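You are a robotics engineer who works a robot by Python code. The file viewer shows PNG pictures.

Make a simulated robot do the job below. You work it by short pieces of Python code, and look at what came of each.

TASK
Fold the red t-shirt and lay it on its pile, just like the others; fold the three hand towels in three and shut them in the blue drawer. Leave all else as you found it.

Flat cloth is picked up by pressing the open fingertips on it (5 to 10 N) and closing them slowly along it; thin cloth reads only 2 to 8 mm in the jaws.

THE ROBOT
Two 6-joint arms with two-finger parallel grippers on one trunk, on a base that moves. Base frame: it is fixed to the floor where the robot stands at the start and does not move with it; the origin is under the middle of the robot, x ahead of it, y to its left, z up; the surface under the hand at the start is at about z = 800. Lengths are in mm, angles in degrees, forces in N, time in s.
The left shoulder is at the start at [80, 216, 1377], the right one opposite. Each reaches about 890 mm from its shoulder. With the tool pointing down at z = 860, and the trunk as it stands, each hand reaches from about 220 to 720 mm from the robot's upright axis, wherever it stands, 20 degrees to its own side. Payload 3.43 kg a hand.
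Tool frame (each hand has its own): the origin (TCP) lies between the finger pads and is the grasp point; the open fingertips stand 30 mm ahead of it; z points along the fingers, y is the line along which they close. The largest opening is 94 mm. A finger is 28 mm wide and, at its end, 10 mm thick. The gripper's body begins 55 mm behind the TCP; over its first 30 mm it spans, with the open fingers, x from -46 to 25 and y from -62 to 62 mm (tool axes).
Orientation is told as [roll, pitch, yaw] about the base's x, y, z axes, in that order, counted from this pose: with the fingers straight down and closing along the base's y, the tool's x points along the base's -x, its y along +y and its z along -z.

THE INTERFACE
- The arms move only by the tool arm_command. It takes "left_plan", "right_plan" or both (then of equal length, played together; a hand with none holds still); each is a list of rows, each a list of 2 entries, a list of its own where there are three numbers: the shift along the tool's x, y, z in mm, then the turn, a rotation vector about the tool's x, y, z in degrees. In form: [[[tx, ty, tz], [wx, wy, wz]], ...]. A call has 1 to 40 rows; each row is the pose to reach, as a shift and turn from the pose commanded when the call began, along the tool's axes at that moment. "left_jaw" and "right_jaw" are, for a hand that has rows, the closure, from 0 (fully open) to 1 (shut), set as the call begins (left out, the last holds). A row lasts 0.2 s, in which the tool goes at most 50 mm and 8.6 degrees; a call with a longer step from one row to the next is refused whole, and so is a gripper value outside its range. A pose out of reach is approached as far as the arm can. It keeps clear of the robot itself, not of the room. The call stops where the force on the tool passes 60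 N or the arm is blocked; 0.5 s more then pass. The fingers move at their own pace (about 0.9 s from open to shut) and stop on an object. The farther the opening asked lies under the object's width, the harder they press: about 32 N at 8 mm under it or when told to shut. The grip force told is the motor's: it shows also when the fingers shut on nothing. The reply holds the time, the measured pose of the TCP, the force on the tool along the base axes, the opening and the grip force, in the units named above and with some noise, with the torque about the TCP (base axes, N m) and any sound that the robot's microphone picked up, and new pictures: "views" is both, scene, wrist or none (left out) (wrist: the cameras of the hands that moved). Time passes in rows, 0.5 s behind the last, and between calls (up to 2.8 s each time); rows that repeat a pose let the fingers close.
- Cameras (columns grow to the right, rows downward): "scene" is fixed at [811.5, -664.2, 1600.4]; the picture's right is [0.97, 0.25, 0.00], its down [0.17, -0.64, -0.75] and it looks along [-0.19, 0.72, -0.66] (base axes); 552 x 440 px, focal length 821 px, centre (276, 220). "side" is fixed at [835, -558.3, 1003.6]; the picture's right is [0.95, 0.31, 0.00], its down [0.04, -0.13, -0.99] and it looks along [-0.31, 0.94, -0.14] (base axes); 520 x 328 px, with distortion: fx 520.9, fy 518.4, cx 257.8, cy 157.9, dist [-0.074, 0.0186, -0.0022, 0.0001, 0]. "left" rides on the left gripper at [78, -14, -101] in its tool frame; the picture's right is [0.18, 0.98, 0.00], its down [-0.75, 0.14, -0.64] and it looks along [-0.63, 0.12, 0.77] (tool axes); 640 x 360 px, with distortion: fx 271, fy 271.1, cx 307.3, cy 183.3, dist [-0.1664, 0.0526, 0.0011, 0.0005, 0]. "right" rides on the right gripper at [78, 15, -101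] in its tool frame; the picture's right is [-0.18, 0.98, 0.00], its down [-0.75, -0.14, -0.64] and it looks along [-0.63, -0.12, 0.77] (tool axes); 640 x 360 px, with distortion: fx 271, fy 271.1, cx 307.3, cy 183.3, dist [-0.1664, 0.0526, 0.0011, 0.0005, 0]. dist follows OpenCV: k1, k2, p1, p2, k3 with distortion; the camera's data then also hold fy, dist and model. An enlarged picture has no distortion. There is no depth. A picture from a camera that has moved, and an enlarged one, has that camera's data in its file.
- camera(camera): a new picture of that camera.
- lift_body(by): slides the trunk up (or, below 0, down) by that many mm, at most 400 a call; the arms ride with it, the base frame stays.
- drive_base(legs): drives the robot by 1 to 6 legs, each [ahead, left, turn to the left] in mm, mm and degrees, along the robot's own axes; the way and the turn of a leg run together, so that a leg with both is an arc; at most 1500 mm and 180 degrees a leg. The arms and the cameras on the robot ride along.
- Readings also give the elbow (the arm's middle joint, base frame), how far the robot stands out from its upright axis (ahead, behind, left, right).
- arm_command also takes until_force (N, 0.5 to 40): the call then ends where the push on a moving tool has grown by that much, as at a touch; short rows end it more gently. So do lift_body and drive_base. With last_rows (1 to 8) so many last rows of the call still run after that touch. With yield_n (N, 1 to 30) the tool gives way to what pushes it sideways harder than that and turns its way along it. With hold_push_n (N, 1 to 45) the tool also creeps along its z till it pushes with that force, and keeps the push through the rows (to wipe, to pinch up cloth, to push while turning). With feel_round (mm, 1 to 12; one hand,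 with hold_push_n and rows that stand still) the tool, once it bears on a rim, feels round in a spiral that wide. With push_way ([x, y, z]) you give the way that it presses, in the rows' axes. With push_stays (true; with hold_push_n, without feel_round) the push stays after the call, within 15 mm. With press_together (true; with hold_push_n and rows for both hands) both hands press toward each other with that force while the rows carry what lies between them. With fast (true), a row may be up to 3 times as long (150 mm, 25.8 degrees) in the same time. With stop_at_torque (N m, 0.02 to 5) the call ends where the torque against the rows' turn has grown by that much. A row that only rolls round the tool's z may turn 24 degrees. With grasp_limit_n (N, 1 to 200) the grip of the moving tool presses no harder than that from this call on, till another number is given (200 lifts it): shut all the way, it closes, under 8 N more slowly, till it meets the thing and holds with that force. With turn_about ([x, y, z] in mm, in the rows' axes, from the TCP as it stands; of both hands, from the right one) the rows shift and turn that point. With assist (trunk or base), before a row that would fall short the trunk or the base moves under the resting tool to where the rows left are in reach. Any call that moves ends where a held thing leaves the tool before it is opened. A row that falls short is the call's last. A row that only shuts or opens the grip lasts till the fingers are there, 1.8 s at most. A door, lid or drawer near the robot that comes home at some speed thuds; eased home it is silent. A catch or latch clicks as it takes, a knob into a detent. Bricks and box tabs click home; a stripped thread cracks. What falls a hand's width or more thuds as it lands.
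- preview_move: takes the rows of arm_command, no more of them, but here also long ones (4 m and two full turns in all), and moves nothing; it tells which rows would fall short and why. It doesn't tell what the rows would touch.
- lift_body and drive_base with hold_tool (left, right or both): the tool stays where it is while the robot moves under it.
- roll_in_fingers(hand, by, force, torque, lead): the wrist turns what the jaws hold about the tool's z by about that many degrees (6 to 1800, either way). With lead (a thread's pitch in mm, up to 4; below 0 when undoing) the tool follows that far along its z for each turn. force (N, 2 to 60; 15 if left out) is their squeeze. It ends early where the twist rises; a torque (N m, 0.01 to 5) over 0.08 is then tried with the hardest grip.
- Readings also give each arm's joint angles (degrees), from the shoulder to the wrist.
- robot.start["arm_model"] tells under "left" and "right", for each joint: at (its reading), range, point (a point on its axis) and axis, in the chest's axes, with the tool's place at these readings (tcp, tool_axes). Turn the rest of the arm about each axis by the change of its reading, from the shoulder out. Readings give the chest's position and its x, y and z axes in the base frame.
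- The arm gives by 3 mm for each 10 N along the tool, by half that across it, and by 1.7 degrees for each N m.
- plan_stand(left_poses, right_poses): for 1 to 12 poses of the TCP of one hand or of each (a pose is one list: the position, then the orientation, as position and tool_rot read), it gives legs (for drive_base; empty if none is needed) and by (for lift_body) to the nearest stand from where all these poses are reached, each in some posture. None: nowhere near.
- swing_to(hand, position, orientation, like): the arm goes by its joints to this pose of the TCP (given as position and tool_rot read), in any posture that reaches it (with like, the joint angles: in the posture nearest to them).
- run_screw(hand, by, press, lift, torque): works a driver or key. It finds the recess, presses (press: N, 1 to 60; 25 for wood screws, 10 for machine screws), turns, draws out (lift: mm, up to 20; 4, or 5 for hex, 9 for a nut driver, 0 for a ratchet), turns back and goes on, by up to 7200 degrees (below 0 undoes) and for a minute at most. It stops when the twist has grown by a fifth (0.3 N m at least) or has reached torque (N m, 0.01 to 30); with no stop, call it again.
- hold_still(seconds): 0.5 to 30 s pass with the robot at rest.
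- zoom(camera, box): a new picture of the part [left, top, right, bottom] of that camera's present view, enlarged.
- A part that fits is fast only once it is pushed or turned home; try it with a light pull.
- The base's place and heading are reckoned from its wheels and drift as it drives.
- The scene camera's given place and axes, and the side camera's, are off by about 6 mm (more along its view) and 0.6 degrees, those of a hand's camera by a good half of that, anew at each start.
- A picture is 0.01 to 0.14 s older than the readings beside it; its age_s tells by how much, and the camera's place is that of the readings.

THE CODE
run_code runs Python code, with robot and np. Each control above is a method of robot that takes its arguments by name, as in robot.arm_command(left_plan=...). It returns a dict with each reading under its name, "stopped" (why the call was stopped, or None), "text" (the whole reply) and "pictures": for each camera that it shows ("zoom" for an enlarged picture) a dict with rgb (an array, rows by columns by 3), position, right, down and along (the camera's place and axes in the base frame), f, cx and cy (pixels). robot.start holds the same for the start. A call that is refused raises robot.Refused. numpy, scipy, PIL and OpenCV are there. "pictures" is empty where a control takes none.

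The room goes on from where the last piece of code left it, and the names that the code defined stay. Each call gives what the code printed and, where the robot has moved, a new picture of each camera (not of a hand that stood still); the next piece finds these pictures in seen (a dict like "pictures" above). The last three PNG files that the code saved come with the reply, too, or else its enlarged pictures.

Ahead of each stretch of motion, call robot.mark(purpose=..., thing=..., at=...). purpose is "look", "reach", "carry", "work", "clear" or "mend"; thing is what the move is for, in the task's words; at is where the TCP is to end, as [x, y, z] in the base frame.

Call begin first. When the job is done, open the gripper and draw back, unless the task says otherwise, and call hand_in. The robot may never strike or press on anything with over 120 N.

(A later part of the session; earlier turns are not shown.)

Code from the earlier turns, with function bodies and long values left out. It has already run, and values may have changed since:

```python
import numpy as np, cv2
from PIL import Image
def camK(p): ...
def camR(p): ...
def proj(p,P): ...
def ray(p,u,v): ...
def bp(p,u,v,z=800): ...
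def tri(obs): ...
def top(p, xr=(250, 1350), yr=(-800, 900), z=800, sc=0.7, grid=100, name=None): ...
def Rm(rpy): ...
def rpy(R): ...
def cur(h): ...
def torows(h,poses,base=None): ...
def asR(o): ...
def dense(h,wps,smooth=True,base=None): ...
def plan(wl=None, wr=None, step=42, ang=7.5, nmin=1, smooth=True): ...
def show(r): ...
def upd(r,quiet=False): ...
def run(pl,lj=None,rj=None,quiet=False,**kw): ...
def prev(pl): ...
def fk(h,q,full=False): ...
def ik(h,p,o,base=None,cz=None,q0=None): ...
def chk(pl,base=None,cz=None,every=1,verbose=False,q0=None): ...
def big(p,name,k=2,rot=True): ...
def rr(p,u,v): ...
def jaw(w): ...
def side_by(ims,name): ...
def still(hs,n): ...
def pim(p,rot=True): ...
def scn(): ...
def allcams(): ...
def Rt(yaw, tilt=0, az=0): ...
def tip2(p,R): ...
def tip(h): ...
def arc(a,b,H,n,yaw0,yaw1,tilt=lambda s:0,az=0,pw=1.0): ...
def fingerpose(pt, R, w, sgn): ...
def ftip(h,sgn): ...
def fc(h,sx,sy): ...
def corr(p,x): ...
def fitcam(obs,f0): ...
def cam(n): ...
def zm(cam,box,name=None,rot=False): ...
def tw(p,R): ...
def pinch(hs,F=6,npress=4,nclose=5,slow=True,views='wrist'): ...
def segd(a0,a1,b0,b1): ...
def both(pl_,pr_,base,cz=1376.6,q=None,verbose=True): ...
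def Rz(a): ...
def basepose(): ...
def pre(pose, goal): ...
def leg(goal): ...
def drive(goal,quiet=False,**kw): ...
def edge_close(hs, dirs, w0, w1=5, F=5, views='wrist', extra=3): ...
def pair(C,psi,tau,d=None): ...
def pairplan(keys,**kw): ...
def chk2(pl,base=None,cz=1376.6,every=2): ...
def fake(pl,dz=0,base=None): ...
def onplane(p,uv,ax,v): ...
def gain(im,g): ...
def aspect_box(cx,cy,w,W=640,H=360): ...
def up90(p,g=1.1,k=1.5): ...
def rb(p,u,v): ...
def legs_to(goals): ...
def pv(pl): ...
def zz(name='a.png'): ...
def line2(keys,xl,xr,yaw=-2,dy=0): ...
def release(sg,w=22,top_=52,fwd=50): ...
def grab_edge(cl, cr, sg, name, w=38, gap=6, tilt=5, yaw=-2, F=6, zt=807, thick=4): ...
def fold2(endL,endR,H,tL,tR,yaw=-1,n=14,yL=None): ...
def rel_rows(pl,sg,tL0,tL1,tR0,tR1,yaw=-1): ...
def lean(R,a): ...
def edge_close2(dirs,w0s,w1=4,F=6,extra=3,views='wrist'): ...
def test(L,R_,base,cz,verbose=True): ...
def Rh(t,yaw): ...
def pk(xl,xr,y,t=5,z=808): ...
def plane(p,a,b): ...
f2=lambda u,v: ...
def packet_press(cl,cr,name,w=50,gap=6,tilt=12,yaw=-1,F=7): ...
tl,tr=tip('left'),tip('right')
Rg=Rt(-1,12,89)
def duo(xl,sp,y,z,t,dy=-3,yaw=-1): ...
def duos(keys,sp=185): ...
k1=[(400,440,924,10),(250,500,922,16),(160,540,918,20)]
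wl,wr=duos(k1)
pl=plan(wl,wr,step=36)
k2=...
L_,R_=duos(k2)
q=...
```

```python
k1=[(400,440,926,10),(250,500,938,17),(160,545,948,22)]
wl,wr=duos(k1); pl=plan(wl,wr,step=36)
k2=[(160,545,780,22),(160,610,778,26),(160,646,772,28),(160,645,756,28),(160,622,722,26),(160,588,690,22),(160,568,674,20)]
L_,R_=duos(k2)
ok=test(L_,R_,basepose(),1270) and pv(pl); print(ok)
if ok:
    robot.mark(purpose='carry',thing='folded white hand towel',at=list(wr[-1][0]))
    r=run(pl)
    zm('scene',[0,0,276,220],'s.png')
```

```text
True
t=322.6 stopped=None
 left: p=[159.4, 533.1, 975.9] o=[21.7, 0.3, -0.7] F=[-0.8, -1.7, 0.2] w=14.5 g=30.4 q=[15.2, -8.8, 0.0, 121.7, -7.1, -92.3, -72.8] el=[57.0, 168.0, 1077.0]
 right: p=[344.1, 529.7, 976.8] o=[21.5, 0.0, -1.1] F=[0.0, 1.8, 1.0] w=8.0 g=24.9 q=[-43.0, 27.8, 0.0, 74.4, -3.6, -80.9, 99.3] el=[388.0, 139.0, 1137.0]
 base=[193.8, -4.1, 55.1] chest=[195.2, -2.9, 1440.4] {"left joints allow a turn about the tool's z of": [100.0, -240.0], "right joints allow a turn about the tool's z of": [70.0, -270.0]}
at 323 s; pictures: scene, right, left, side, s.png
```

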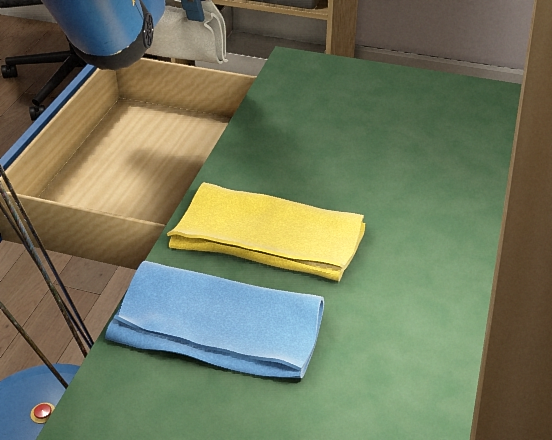

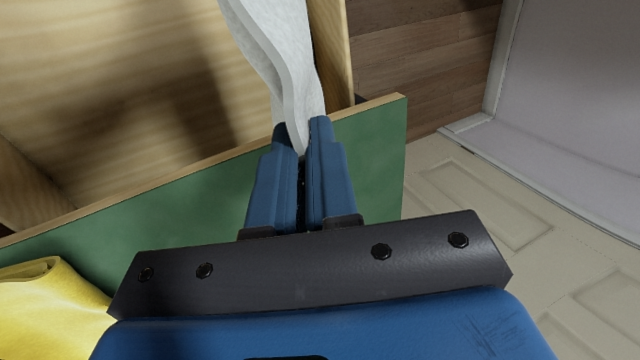

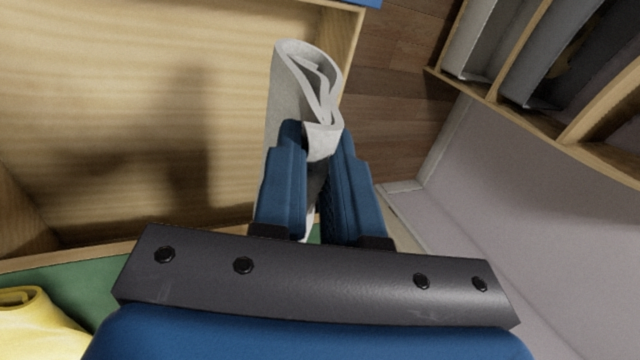

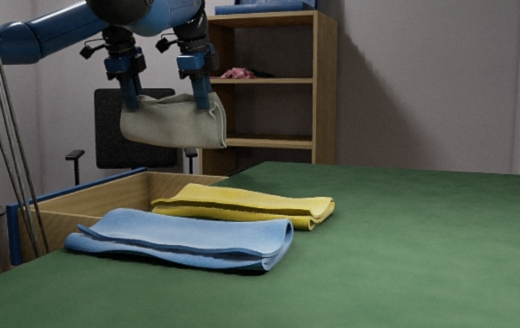

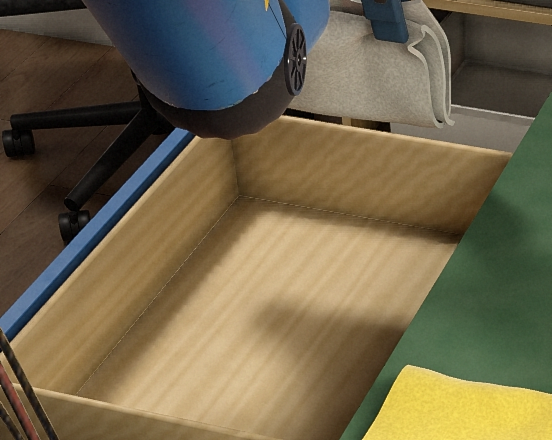

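```python
Z=zm('side',[100,70,250,165],'s.png')
D=cam('side')
for n,uv in (('near bottom',(122,137)),('far bottom',(226,148)),('far top',(217,95)),('right tip',(202,109)),('left tip',(132,111))): print(n,onplane(D,uv,1,535).round())
print(tip('left'),tip('right'))
Pr=cam('right'); Pl=cam('left')
print('table edge',[bp(Pr,*uv,800).round() for uv in ((404,98),(200,168),(20,240))])
print('drawer rim',[bp(Pr,*uv,762).round() for uv in ((345,5),(352,100))],[bp(Pl,*uv,762).round() for uv in ((360,10),(350,50),(320,2))])
```

```text
near bottom [135. 535. 873.]
far bottom [406. 535. 856.]
far top [385. 535. 976.]
right tip [348. 535. 944.]
left tip [165. 535. 936.]
[159.4 544.2 948. ] [344.3 540.7 948.9]
table edge [array([424., 726., 800.]), array([414., 455., 800.]), array([411., 243., 800.])]
drawer rim [array([302., 675., 762.]), array([421., 668., 762.])] [array([103., 674., 762.]), array([150., 674., 762.]), array([102., 622., 762.])]
at 324 s; pictures: s.png
```

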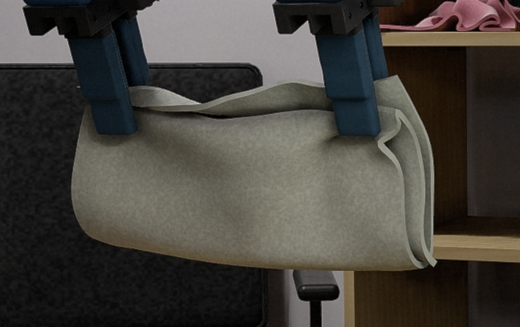

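```python
for z in (850,860,875): print(z,[bp(Pl,*uv,z).round() for uv in ((278,42),(305,42),(340,70))])
Zs=zm('scene',[0,0,276,220])
print(tri([(Z,434,266),(Zs,454,122)]), tri([(Z,421,268),(Zs,443,126)]))
```

```text
850 [array([129., 553., 850.]), array([127., 575., 850.]), array([148., 613., 850.])]
860 [array([127., 549., 860.]), array([125., 571., 860.]), array([145., 607., 860.])]
875 [array([123., 544., 875.]), array([122., 564., 875.]), array([141., 598., 875.])]
(array([397.4, 555.3, 855.6]), [1.1213203185069895, 1.121320318506789]) (array([390.1, 548.3, 854.7]), [0.4391021018525258, 0.4391021018524954])
at 324 s; pictures: 646_zoom.png
```

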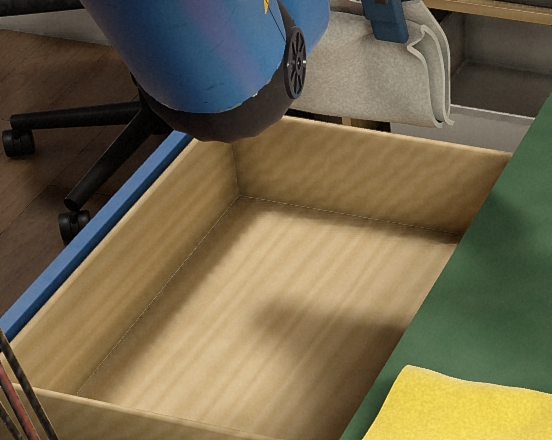

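```python
robot.mark(purpose='carry',thing='folded white hand towel',at=[344,530,806])
r=upd(robot.lift_body(by=-170),quiet=True); print(r['stopped'],r['left_position'],r['right_position'],r['left_wrist_force'],r['right_wrist_force'],r['chest position'])
k2=[(160,590,776,24),(160,620,766,25),(160,622,748,25),(160,606,718,24),(160,582,690,22),(160,566,679,20)]
wl,wr=duos(k2); pl=plan(wl,wr,step=22)
if r['stopped'] is None and pv(pl):
    robot.mark(purpose='carry',thing='folded white hand towel',at=list(wr[-1][0]))
    r=run(pl); zz(); zm('scene',[60,40,280,215],'s.png')
```

```text
None [159.3, 533.1, 807.0] [344.4, 529.8, 807.5] [-0.5, -0.4, 1.2] [-2.8, -0.4, -1.1] [194.5, -3.1, 1271.1]
t=329.5 stopped=None
 left: p=[160.3, 555.0, 706.8] o=[20.4, -0.1, -1.3] F=[2.0, 0.8, 3.0] w=14.3 g=28.5 q=[16.9, -6.8, 0.0, 102.0, -5.8, -75.7, -73.0] el=[61.0, 180.0, 907.0]
 right: p=[344.9, 552.4, 707.3] o=[20.4, -0.1, -1.2] F=[-0.5, 3.1, 1.0] w=7.8 g=24.4 q=[-42.5, 35.9, 0.0, 42.5, -3.7, -58.3, 100.4] el=[384.0, 180.0, 1000.0]
 base=[193.9, -4.1, 55.1] chest=[194.5, -3.4, 1271.1] {"left joints allow a turn about the tool's z of": [100.0, -240.0], "right joints allow a turn about the tool's z of": [70.0, -270.0]}
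at 330 s; pictures: scene, right, left, side, a.png, s.png
```

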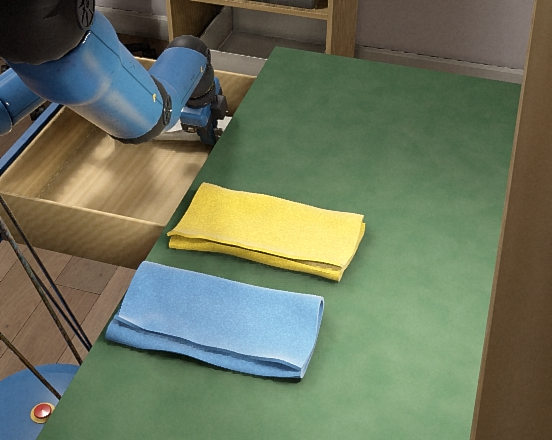

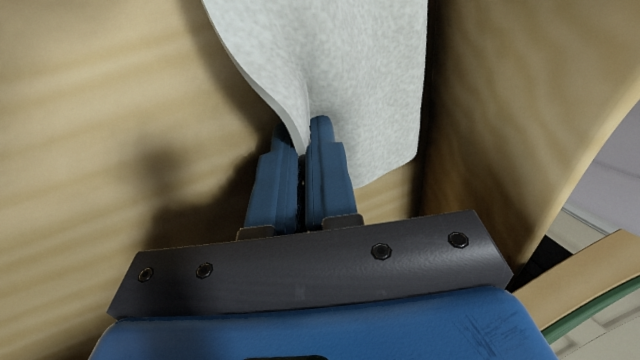

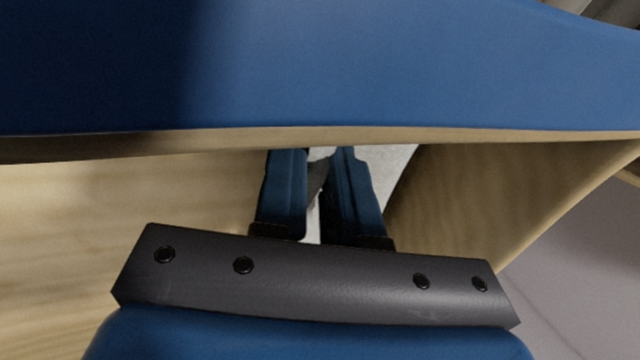

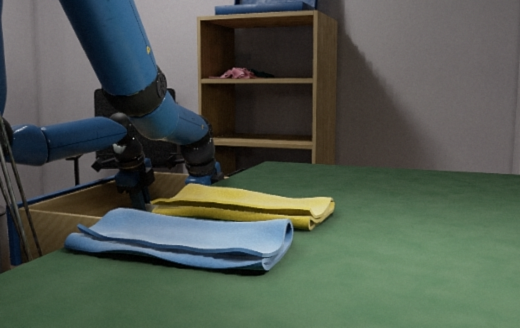

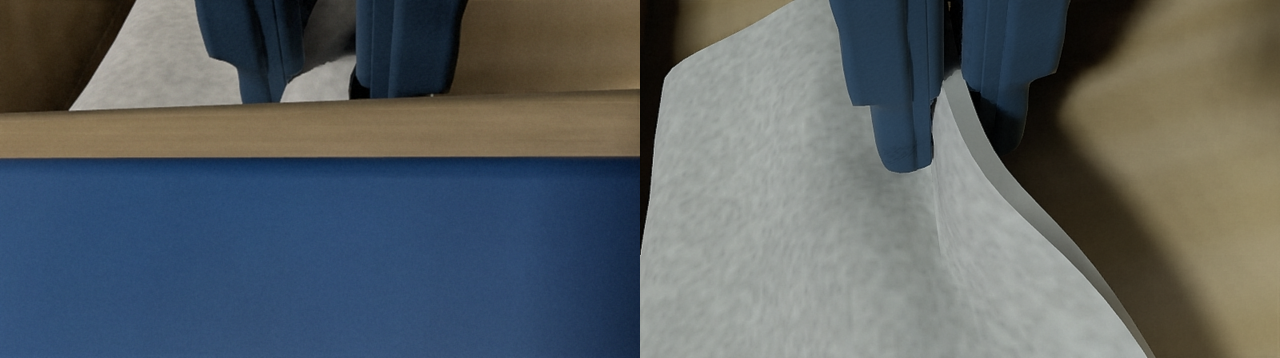

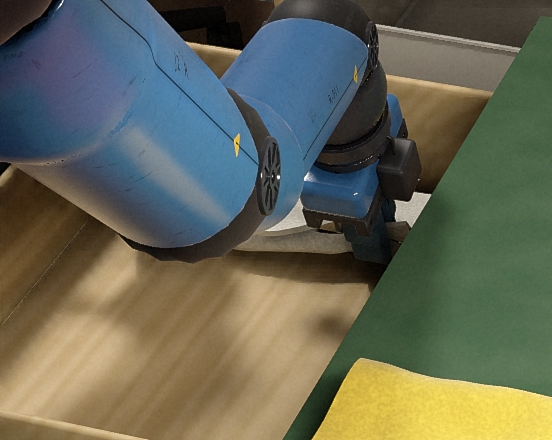

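```python
k3=[(160,565,679,20),(160,561,679,20),(160,549,680,18),(160,535,681,16),(160,522,685,14),(160,512,704,12),(160,505,738,12),(162,500,772,12)]
wl,wr=duos(k3); pl={'left':wl,'right':wr}
if pv(pl):
    robot.mark(purpose='clear',thing='folded white hand towel',at=list(wr[-1][0]))
    r=run(pl,lj=jaw(36),rj=jaw(36))
    C=allcams()
    a=top(C['left'],xr=(80,440),yr=(400,700),z=675,sc=2,grid=50); b=top(C['right'],xr=(80,440),yr=(400,700),z=675,sc=2,grid=50); side_by([a,b],'t.png')
```

```text
t=331.8 stopped=None
 left: p=[161.7, 494.5, 801.8] o=[11.7, 0.2, -0.8] F=[-0.6, -1.2, -2.0] w=36.2 g=0.1 q=[14.4, -9.0, 0.0, 123.0, -4.1, -102.9, -71.9] el=[56.0, 166.0, 907.0]
 right: p=[346.7, 491.0, 801.5] o=[11.6, 0.0, -0.7] F=[-1.7, 0.2, 0.0] w=35.9 g=0.0 q=[-42.7, 26.9, 0.0, 76.6, -1.8, -91.9, 98.4] el=[390.0, 135.0, 965.0]
 base=[193.9, -4.2, 55.1] chest=[194.8, -2.8, 1271.0] {"left joints allow a turn about the tool's z of": [100.0, -240.0], "right joints allow a turn about the tool's z of": [70.0, -270.0]}
at 332 s; pictures: scene, right, left, side, t.png
```

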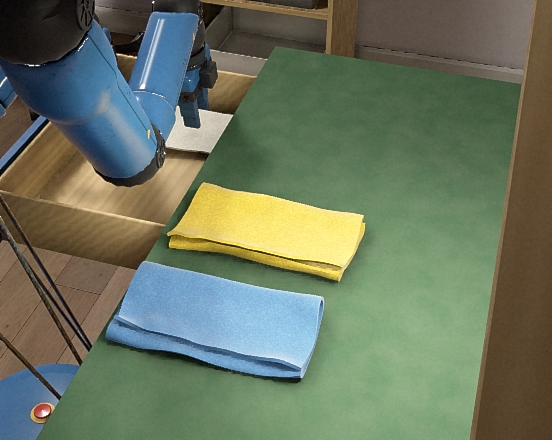

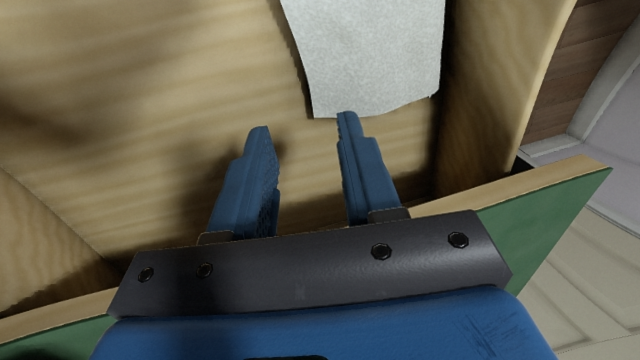

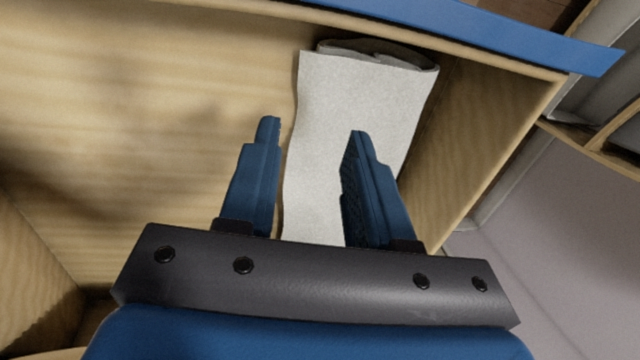

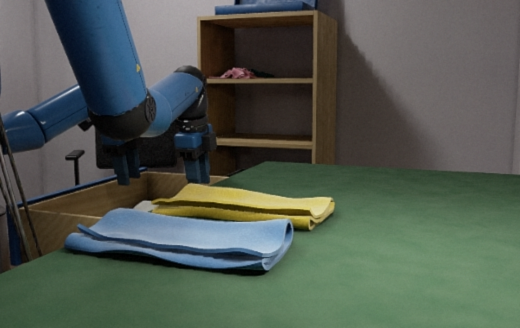

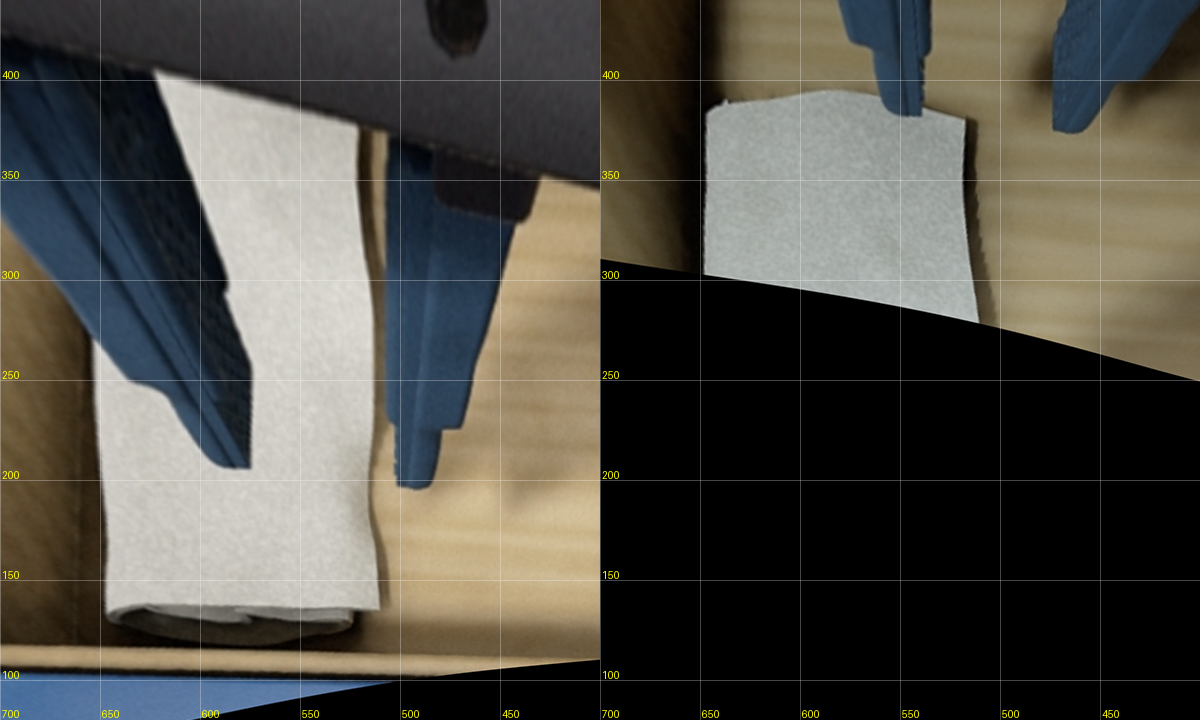

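```python
zm('left',[280,10,460,111],'a.png',rot=True); zm('right',[270,20,470,132],'b.png',rot=True); zm('scene',[150,90,250,170],'s.png')
```

```text
at 332 s; pictures: a.png, b.png, s.png
```

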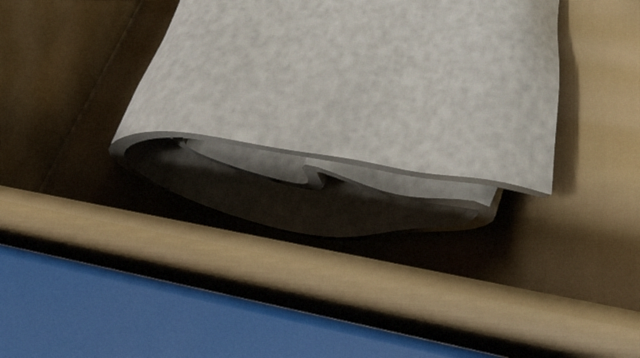

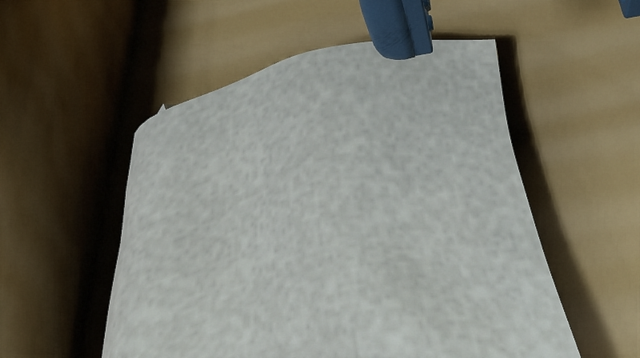

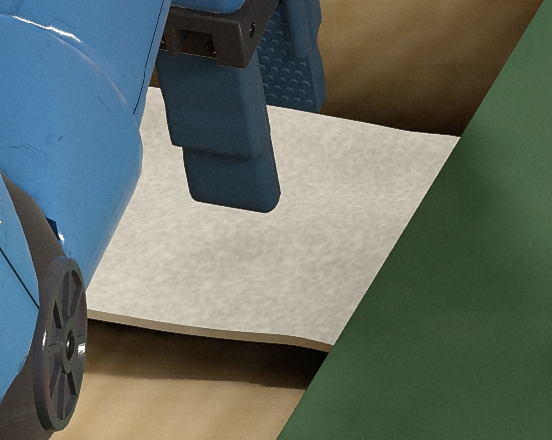

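```python
def bright(p,g=0.45,rot=False):
    im=Image.fromarray((255*(p['rgb']/255.)**g).astype(np.uint8)); return im.rotate(180) if rot else im
a=bright(zm('scene',[160,130,220,178])); b=bright(zm('left',[280,10,460,111]),rot=True); c=bright(zm('right',[250,0,410,125]),rot=True)
side_by([a,b,c],'t.png')
```

```text
at 332 s; pictures: t.png
```

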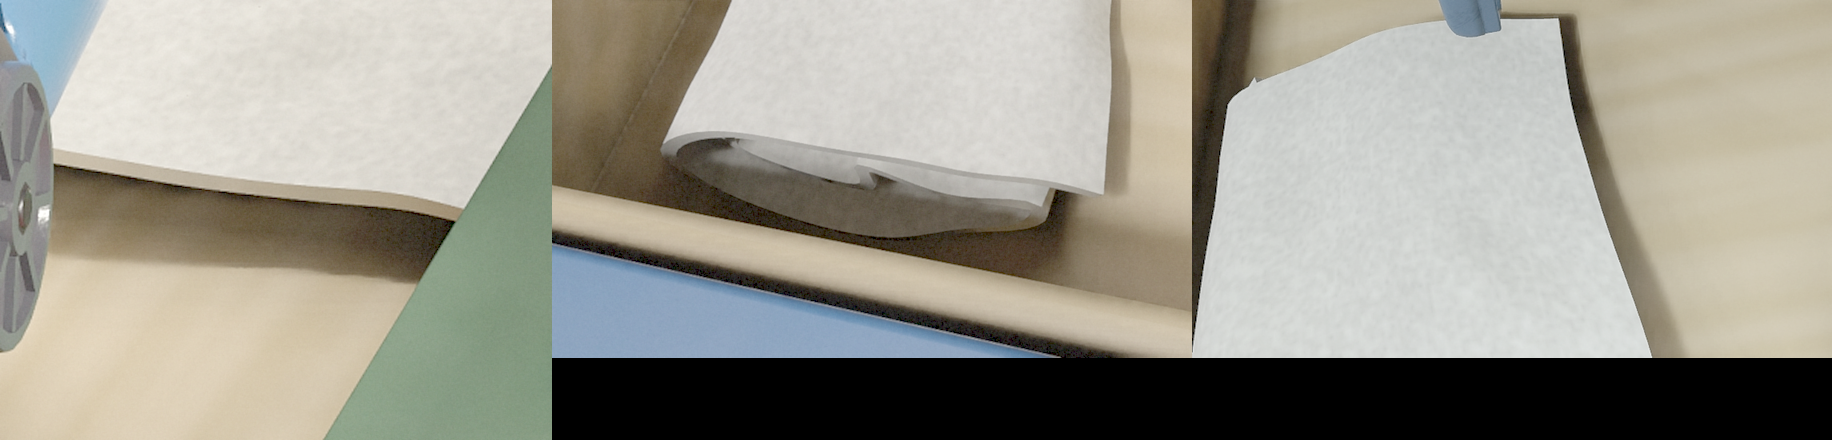

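```python
G=[188,-140,55]
Rg=Rt(-2,14,88)
wl=[tw([330,270,925],Rt(-1,12,89)),tw([472,140,868],Rg)]
wr=[tw([515,266,925],Rt(-1,12,89)),tw([658,134,868],Rg)]
print(test(wl+[tw([472,140,808],Rg),tw([472,210,922],Rt(-2,8,88))],wr+[tw([658,134,808],Rg),tw([658,210,922],Rt(-2,8,88))],G,1440))
k2=[(160,400,780,22),(160,470,772,25),(160,470,748,25),(160,420,679,20),(160,360,704,12),(160,350,772,12)]
print(test(*duos(k2),G,1270))
```

```text
True
True
at 332 s; pictures: scene, side
```

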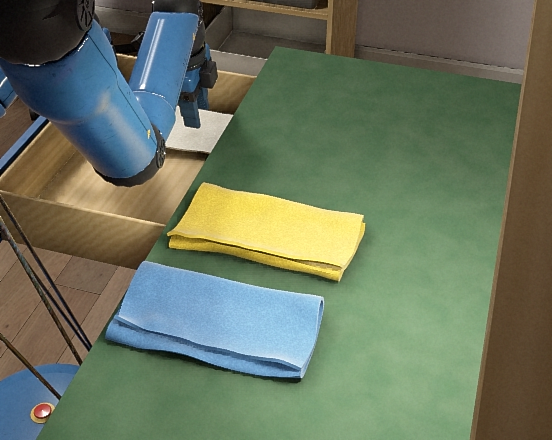

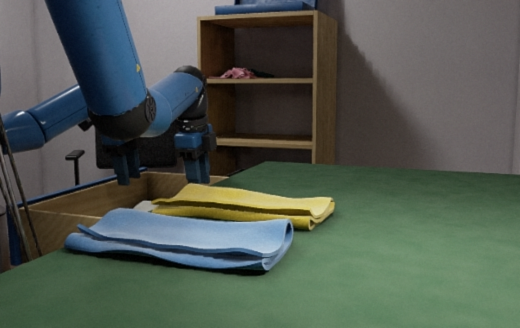

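```python
robot.mark(purpose='reach',thing='folded yellow hand towel',at=list(wr[-1][0]))
r=upd(robot.lift_body(by=169),quiet=True); r=drive(G,quiet=True); print(r['stopped'],basepose(),tip('left'),tip('right'))
pl=plan(wl,wr,step=44)
if pv(pl):
    r=run(pl,lj=jaw(54),rj=jaw(54))
    C=allcams()
    a=top(C['left'],xr=(400,740),yr=(40,300),z=810,sc=2.4,grid=20)
    b=top(C['right'],xr=(400,740),yr=(40,300),z=810,sc=2.4,grid=20)
    side_by([a,b],'t.png'); zm('scene',[60,60,280,235],'s.png')
```

```text
None [ 186.9 -138.8   55.3] [156.3 363.2 940.9] [341.5 359.6 940.6]
t=339.4 stopped=None
 left: p=[472.5, 133.5, 897.0] o=[13.9, -0.2, -1.9] F=[-0.5, -1.5, 1.0] w=54.2 g=0.1 q=[-50.4, 9.2, 0.0, 89.0, -13.8, -96.2, -8.5] el=[151.0, 57.0, 1088.0]
 right: p=[658.6, 126.6, 897.2] o=[13.8, 0.0, -2.0] F=[-0.3, 0.6, 0.5] w=53.9 g=0.1 q=[7.0, 1.8, 0.0, 98.1, 8.8, -89.3, 51.0] el=[444.0, -160.0, 1078.0]
 base=[187.0, -138.4, 55.3] chest=[189.5, -139.5, 1439.3] {"left joints allow a turn about the tool's z of": [160.0, -180.0], "right joints allow a turn about the tool's z of": [120.0, -220.0]}
at 339 s; pictures: scene, right, left, side, t.png, s.png
```

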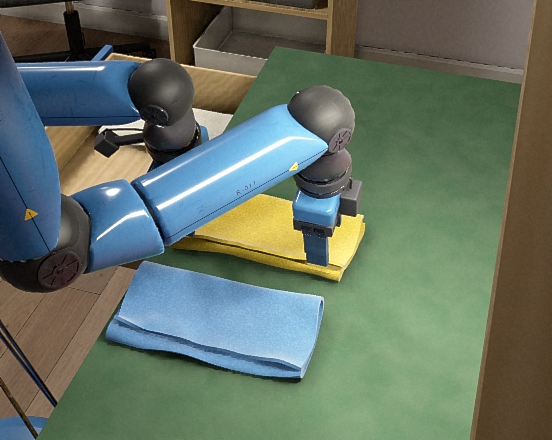

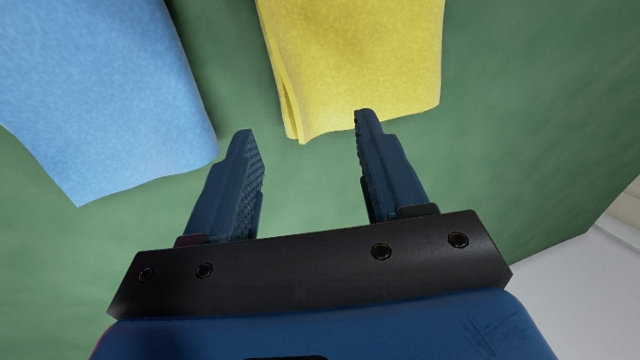

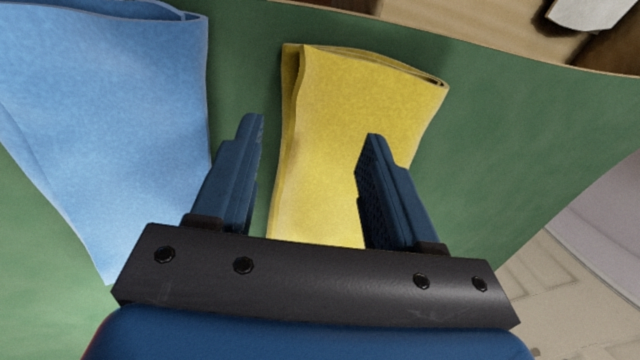

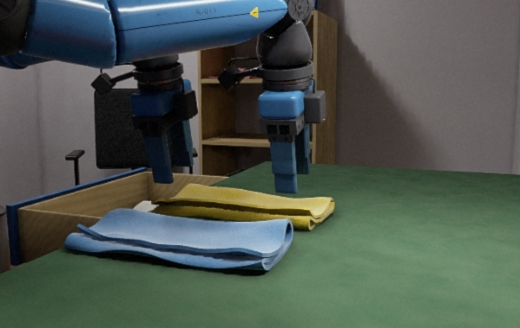

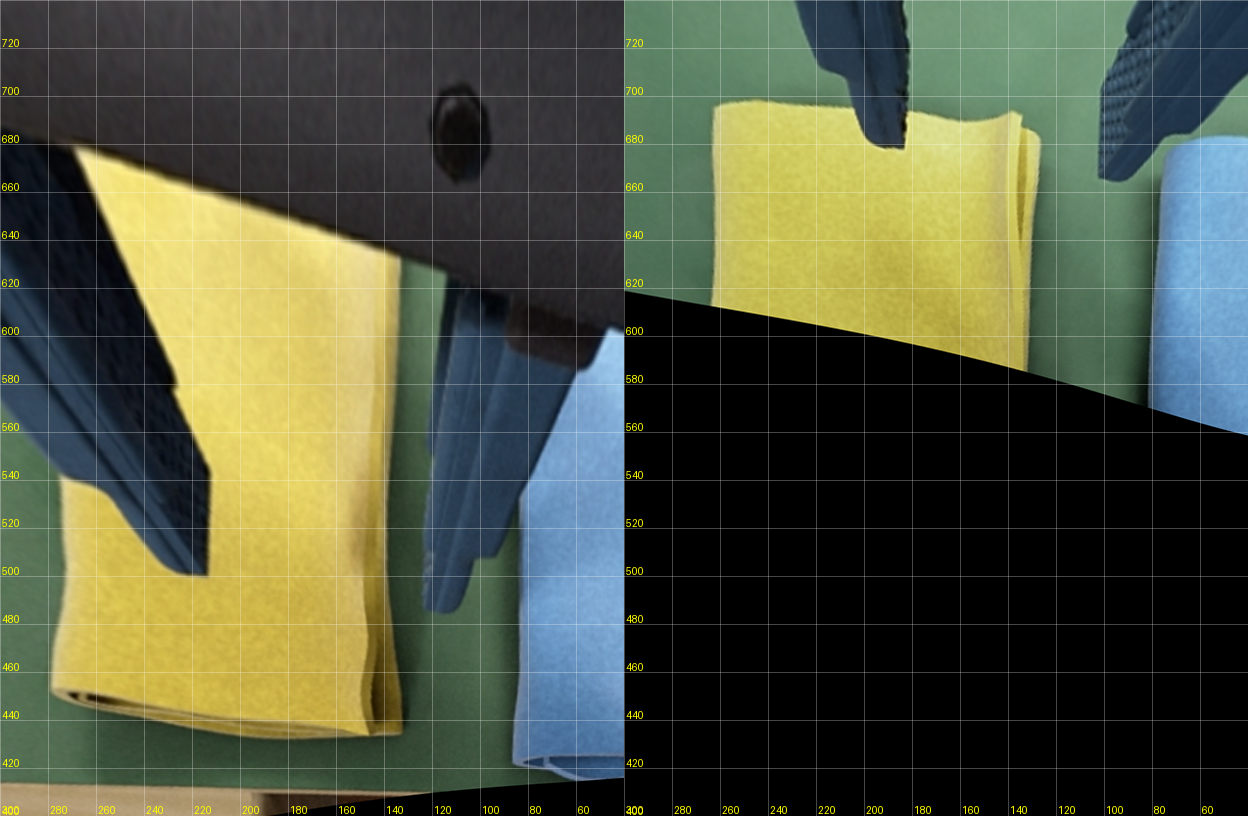

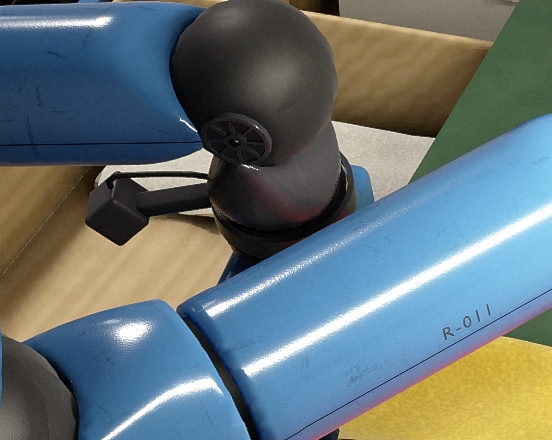

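```python
r=packet_press([468,135],[654,128.5],'folded yellow hand towel',w=52,gap=5,tilt=13,yaw=-2)
r=edge_close2({'left':cur('left')[1][:,1],'right':cur('right')[1][:,1]},{'left':52,'right':52},w1=11,F=6)
zz('b.png'); zm('side',[140,130,360,269],'s.png')
```

```text
t=342.5 stopped=None
 left: p=[467.5, 149.1, 837.4] o=[13.2, 0.1, -1.9] F=[-1.5, 0.0, 7.7] w=51.2 g=0.2 q=[-47.8, 9.7, 0.0, 77.6, -13.0, -85.4, -8.5] el=[154.0, 62.0, 1089.0]
 right: p=[653.3, 142.7, 837.4] o=[13.0, -0.1, -2.0] F=[-0.8, -1.0, 4.2] w=50.8 g=0.9 q=[4.5, 4.1, 0.0, 84.7, 7.9, -78.5, 51.9] el=[450.9, -148.0, 1081.0]
 base=[186.9, -138.4, 55.3] chest=[188.0, -140.5, 1439.3] {"left joints allow a turn about the tool's z of": [160.0, -180.0], "right joints allow a turn about the tool's z of": [120.0, -220.0]}
t=344.8 stopped=None
 left: p=[470.5, 172.1, 838.9] o=[13.4, 0.0, -1.9] F=[0.9, 2.0, 5.3] w=11.2 g=29.6 q=[-44.9, 10.7, 0.0, 76.7, -13.1, -84.5, -11.4] el=[159.0, 68.0, 1090.0]
 right: p=[653.8, 164.6, 840.1] o=[13.5, -0.1, -1.8] F=[0.3, 0.9, 6.2] w=8.7 g=25.7 q=[2.8, 6.6, 0.0, 82.0, 7.9, -77.7, 53.3] el=[459.0, -134.0, 1084.0]
 base=[187.0, -138.4, 55.3] chest=[188.4, -139.8, 1439.2] {"left joints allow a turn about the tool's z of": [160.0, -180.0], "right joints allow a turn about the tool's z of": [110.0, -220.0]}
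at 345 s; pictures: scene, right, left, side, a.png, b.png, s.png
```

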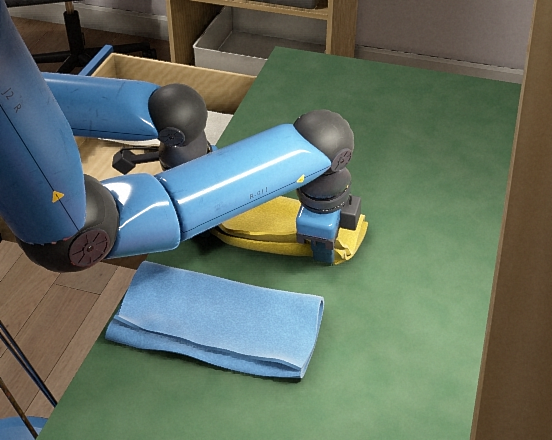

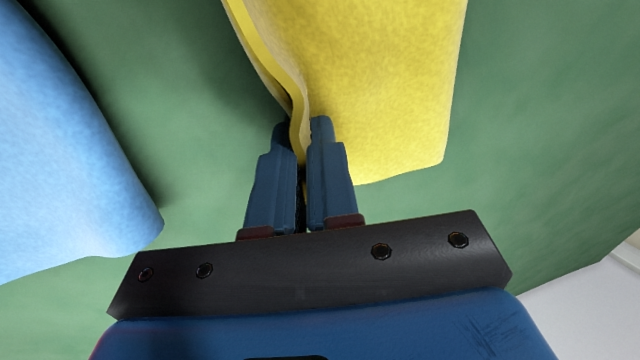

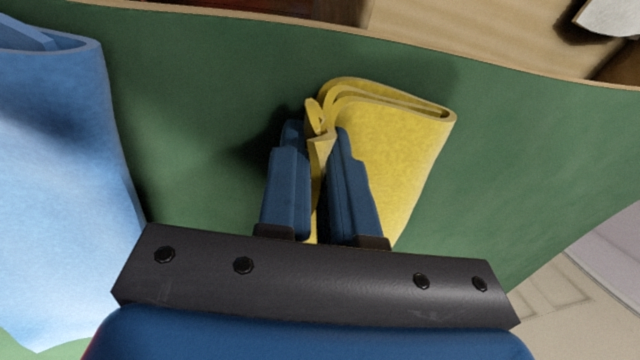

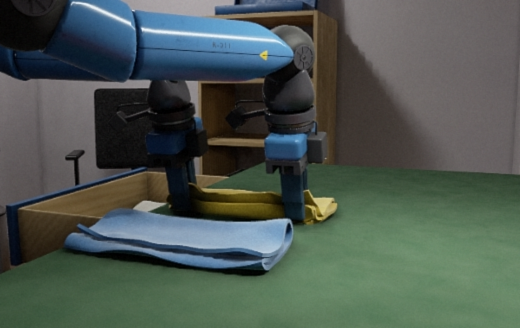

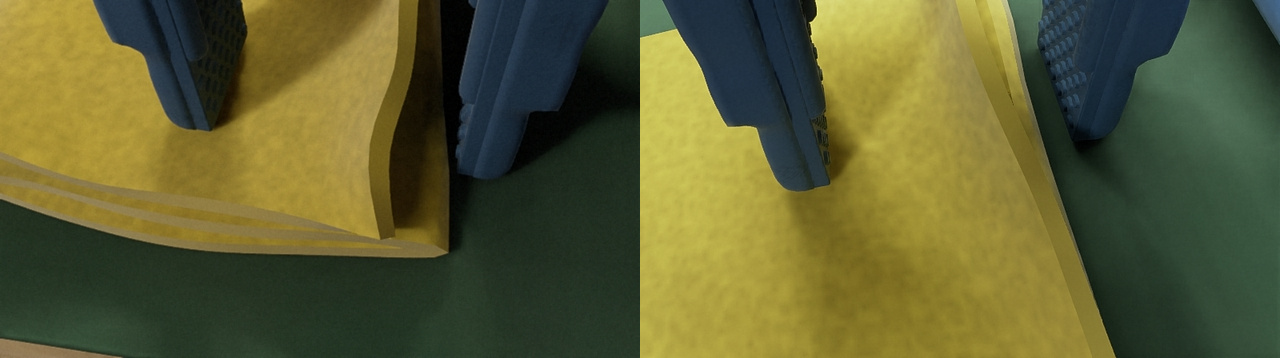

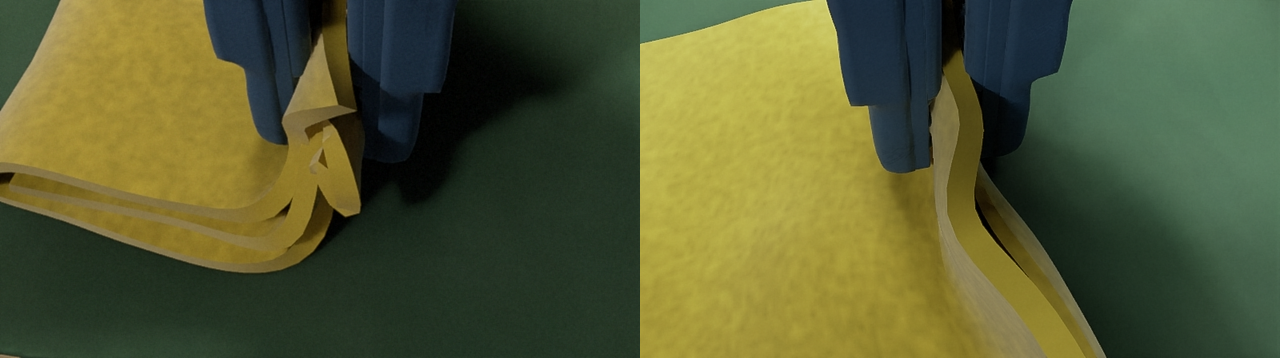

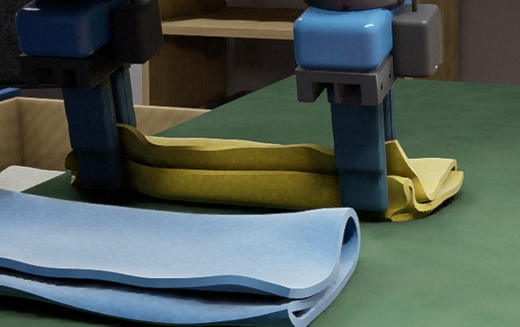

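```python
tl,tr=tip('left'),tip('right'); print(tl,tr)
Rg=Rt(-2,12,88)
k1=[(390,270,930,10),(250,345,940,17),(160,400,948,22)]
a,b=duos(k1,sp=184)
wl=[tw(tl+[0,14,45],Rg),tw(tl+[-8,50,108],Rt(-1,8,89))]+a
wr=[tw(tr+[0,14,45],Rg),tw(tr+[-8,52,108],Rt(-1,8,89))]+b
pl=plan(wl,wr,step=30)
if pv(pl):
    robot.mark(purpose='carry',thing='folded yellow hand towel',at=list(wr[-1][0]))
    r=run(pl); zz(); Z=zm('side',[60,70,240,184],'s.png'); Zs=zm('scene',[0,0,276,220],'b.png')
```

```text
[470.7 179.  809.7] [654.1 171.6 810.9]
t=348.6 stopped=None
 left: p=[158.8, 389.5, 972.2] o=[21.7, 0.2, -0.9] F=[0.6, -0.7, 0.3] w=10.0 g=25.7 q=[13.9, -9.8, 0.0, 122.2, -7.4, -91.9, -71.7] el=[48.0, 26.0, 1076.0]
 right: p=[345.4, 386.9, 972.5] o=[21.5, 0.3, -1.3] F=[-0.8, 1.4, 0.5] w=7.8 g=23.8 q=[-42.3, 26.4, 0.0, 76.0, -3.1, -81.2, 98.8] el=[386.0, -4.0, 1131.0]
 base=[186.9, -138.4, 55.3] chest=[189.7, -139.0, 1439.3] {"left joints allow a turn about the tool's z of": [100.0, -240.0], "right joints allow a turn about the tool's z of": [70.0, -270.0]}
at 349 s; pictures: scene, right, left, side, a.png, s.png, b.png
```

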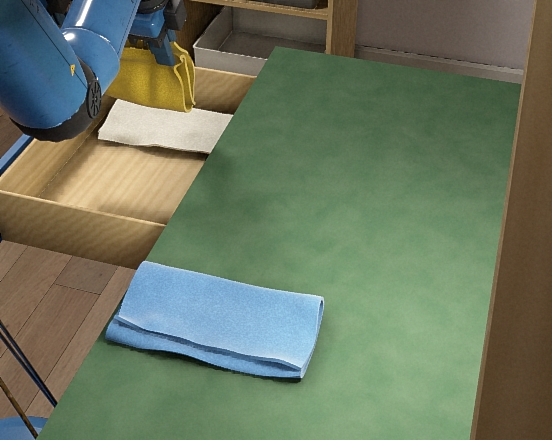

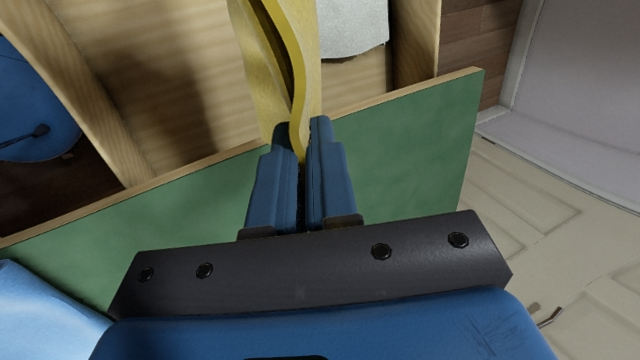

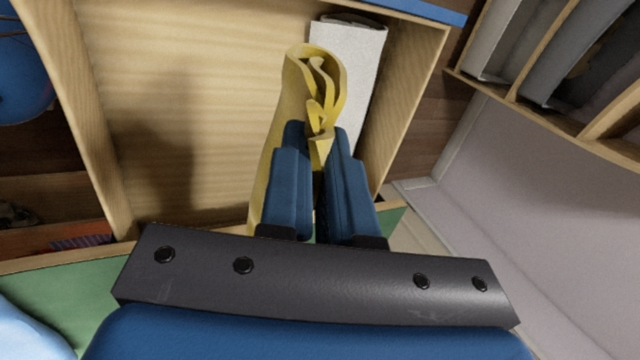

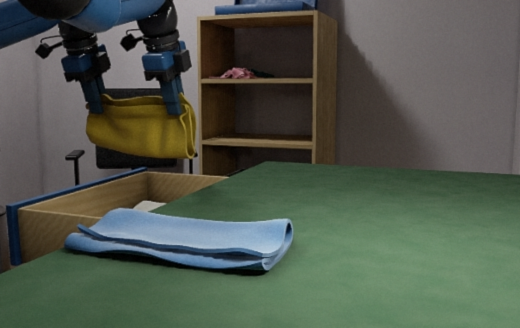

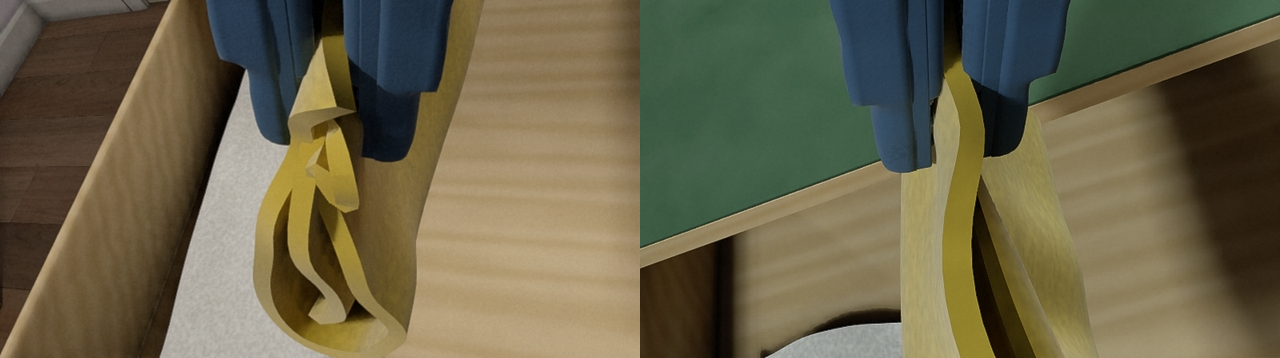

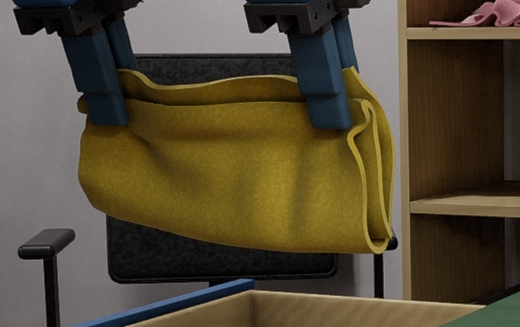

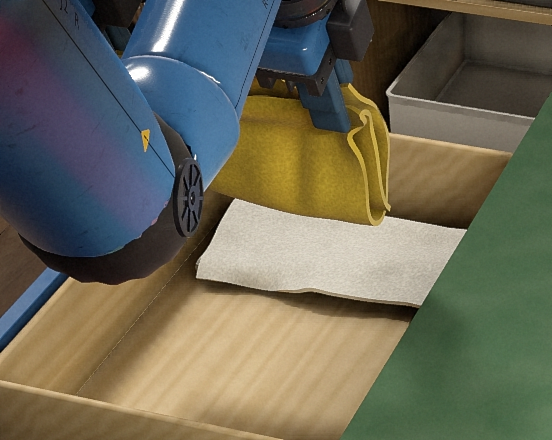

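```python
Pl=cam('left'); Pr=cam('right')
print('white edge',bp(Pl,310,22,682).round(),bp(Pl,308,42,682).round(),'white fold',bp(Pl,388,28,682).round(),bp(Pr,388,40,682).round())
print('rim +y',bp(Pl,446,30,762).round(),'rim -y',bp(Pl,60,60,762).round(),bp(Pl,128,235,762).round(),bp(Pr,150,178,762).round(),bp(Pr,437,75,762).round())
for z in (850,865): print(z,[bp(Pl,*uv,z).round() for uv in ((287,50),(305,43),(345,75))])
print(tri([(Z,378,251),(Zs,376,223)]))
print('table',bp(Pr,480,70,800).round(),bp(Pr,130,195,800).round())
```

```text
white edge [135. 505. 682.] [163. 508. 682.] white fold [127. 639. 682.] [379. 638. 682.]
rim +y [104. 676. 762.] rim -y [169. 230. 762.] [421. 230. 762.] [419. 243. 762.] [426. 668. 762.]
850 [array([134., 417., 850.]), array([127., 431., 850.]), array([152., 475., 850.])]
865 [array([130., 411., 865.]), array([124., 424., 865.]), array([147., 465., 865.])]
(array([383.2, 392.9, 852.5]), [1.5757243379702812, 1.5757243379702233])
table [421. 716. 800.] [410. 228. 800.]
at 350 s; pictures: none, as the robot has not moved
```

```python
robot.mark(purpose='carry',thing='folded yellow hand towel',at=[345,387,804])
r=upd(robot.lift_body(by=-166),quiet=True); print(r['stopped'],tip('left'),tip('right'),r['left_wrist_force'],r['right_wrist_force'],r['chest position'])
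k2=[(160,440,776,24),(160,468,766,25),(160,470,748,25),(160,456,718,24),(160,434,691,22),(160,418,680,20)]
wl,wr=duos(k2); pl=plan(wl,wr,step=22)
if r['stopped'] is None and pv(pl):
    robot.mark(purpose='carry',thing='folded yellow hand towel',at=list(wr[-1][0]))
    r=run(pl); zz(); zm('scene',[40,60,260,235],'s.png')
```

```text
None [159.2 401.1 779. ] [345.2 398.  779.2] [-1.0, 0.4, 0.6] [-1.0, -1.0, -0.1] [188.8, -139.2, 1273.2]
t=354.6 stopped=None
 left: p=[159.3, 406.8, 708.1] o=[20.0, -0.1, -1.1] F=[0.5, 0.5, 2.9] w=10.0 g=26.3 q=[15.4, -8.2, 0.0, 103.3, -6.3, -76.1, -71.3] el=[52.0, 35.0, 909.0]
 right: p=[344.5, 405.3, 709.1] o=[20.6, 0.0, -1.0] F=[-2.0, 1.8, 4.5] w=8.0 g=24.0 q=[-42.1, 32.6, 0.0, 48.2, -3.3, -60.5, 99.5] el=[383.0, 28.0, 988.0]
 base=[186.9, -138.4, 55.3] chest=[188.8, -139.6, 1273.3] {"left joints allow a turn about the tool's z of": [100.0, -240.0], "right joints allow a turn about the tool's z of": [70.0, -270.0]}
at 355 s; pictures: scene, right, left, side, a.png, s.png
```

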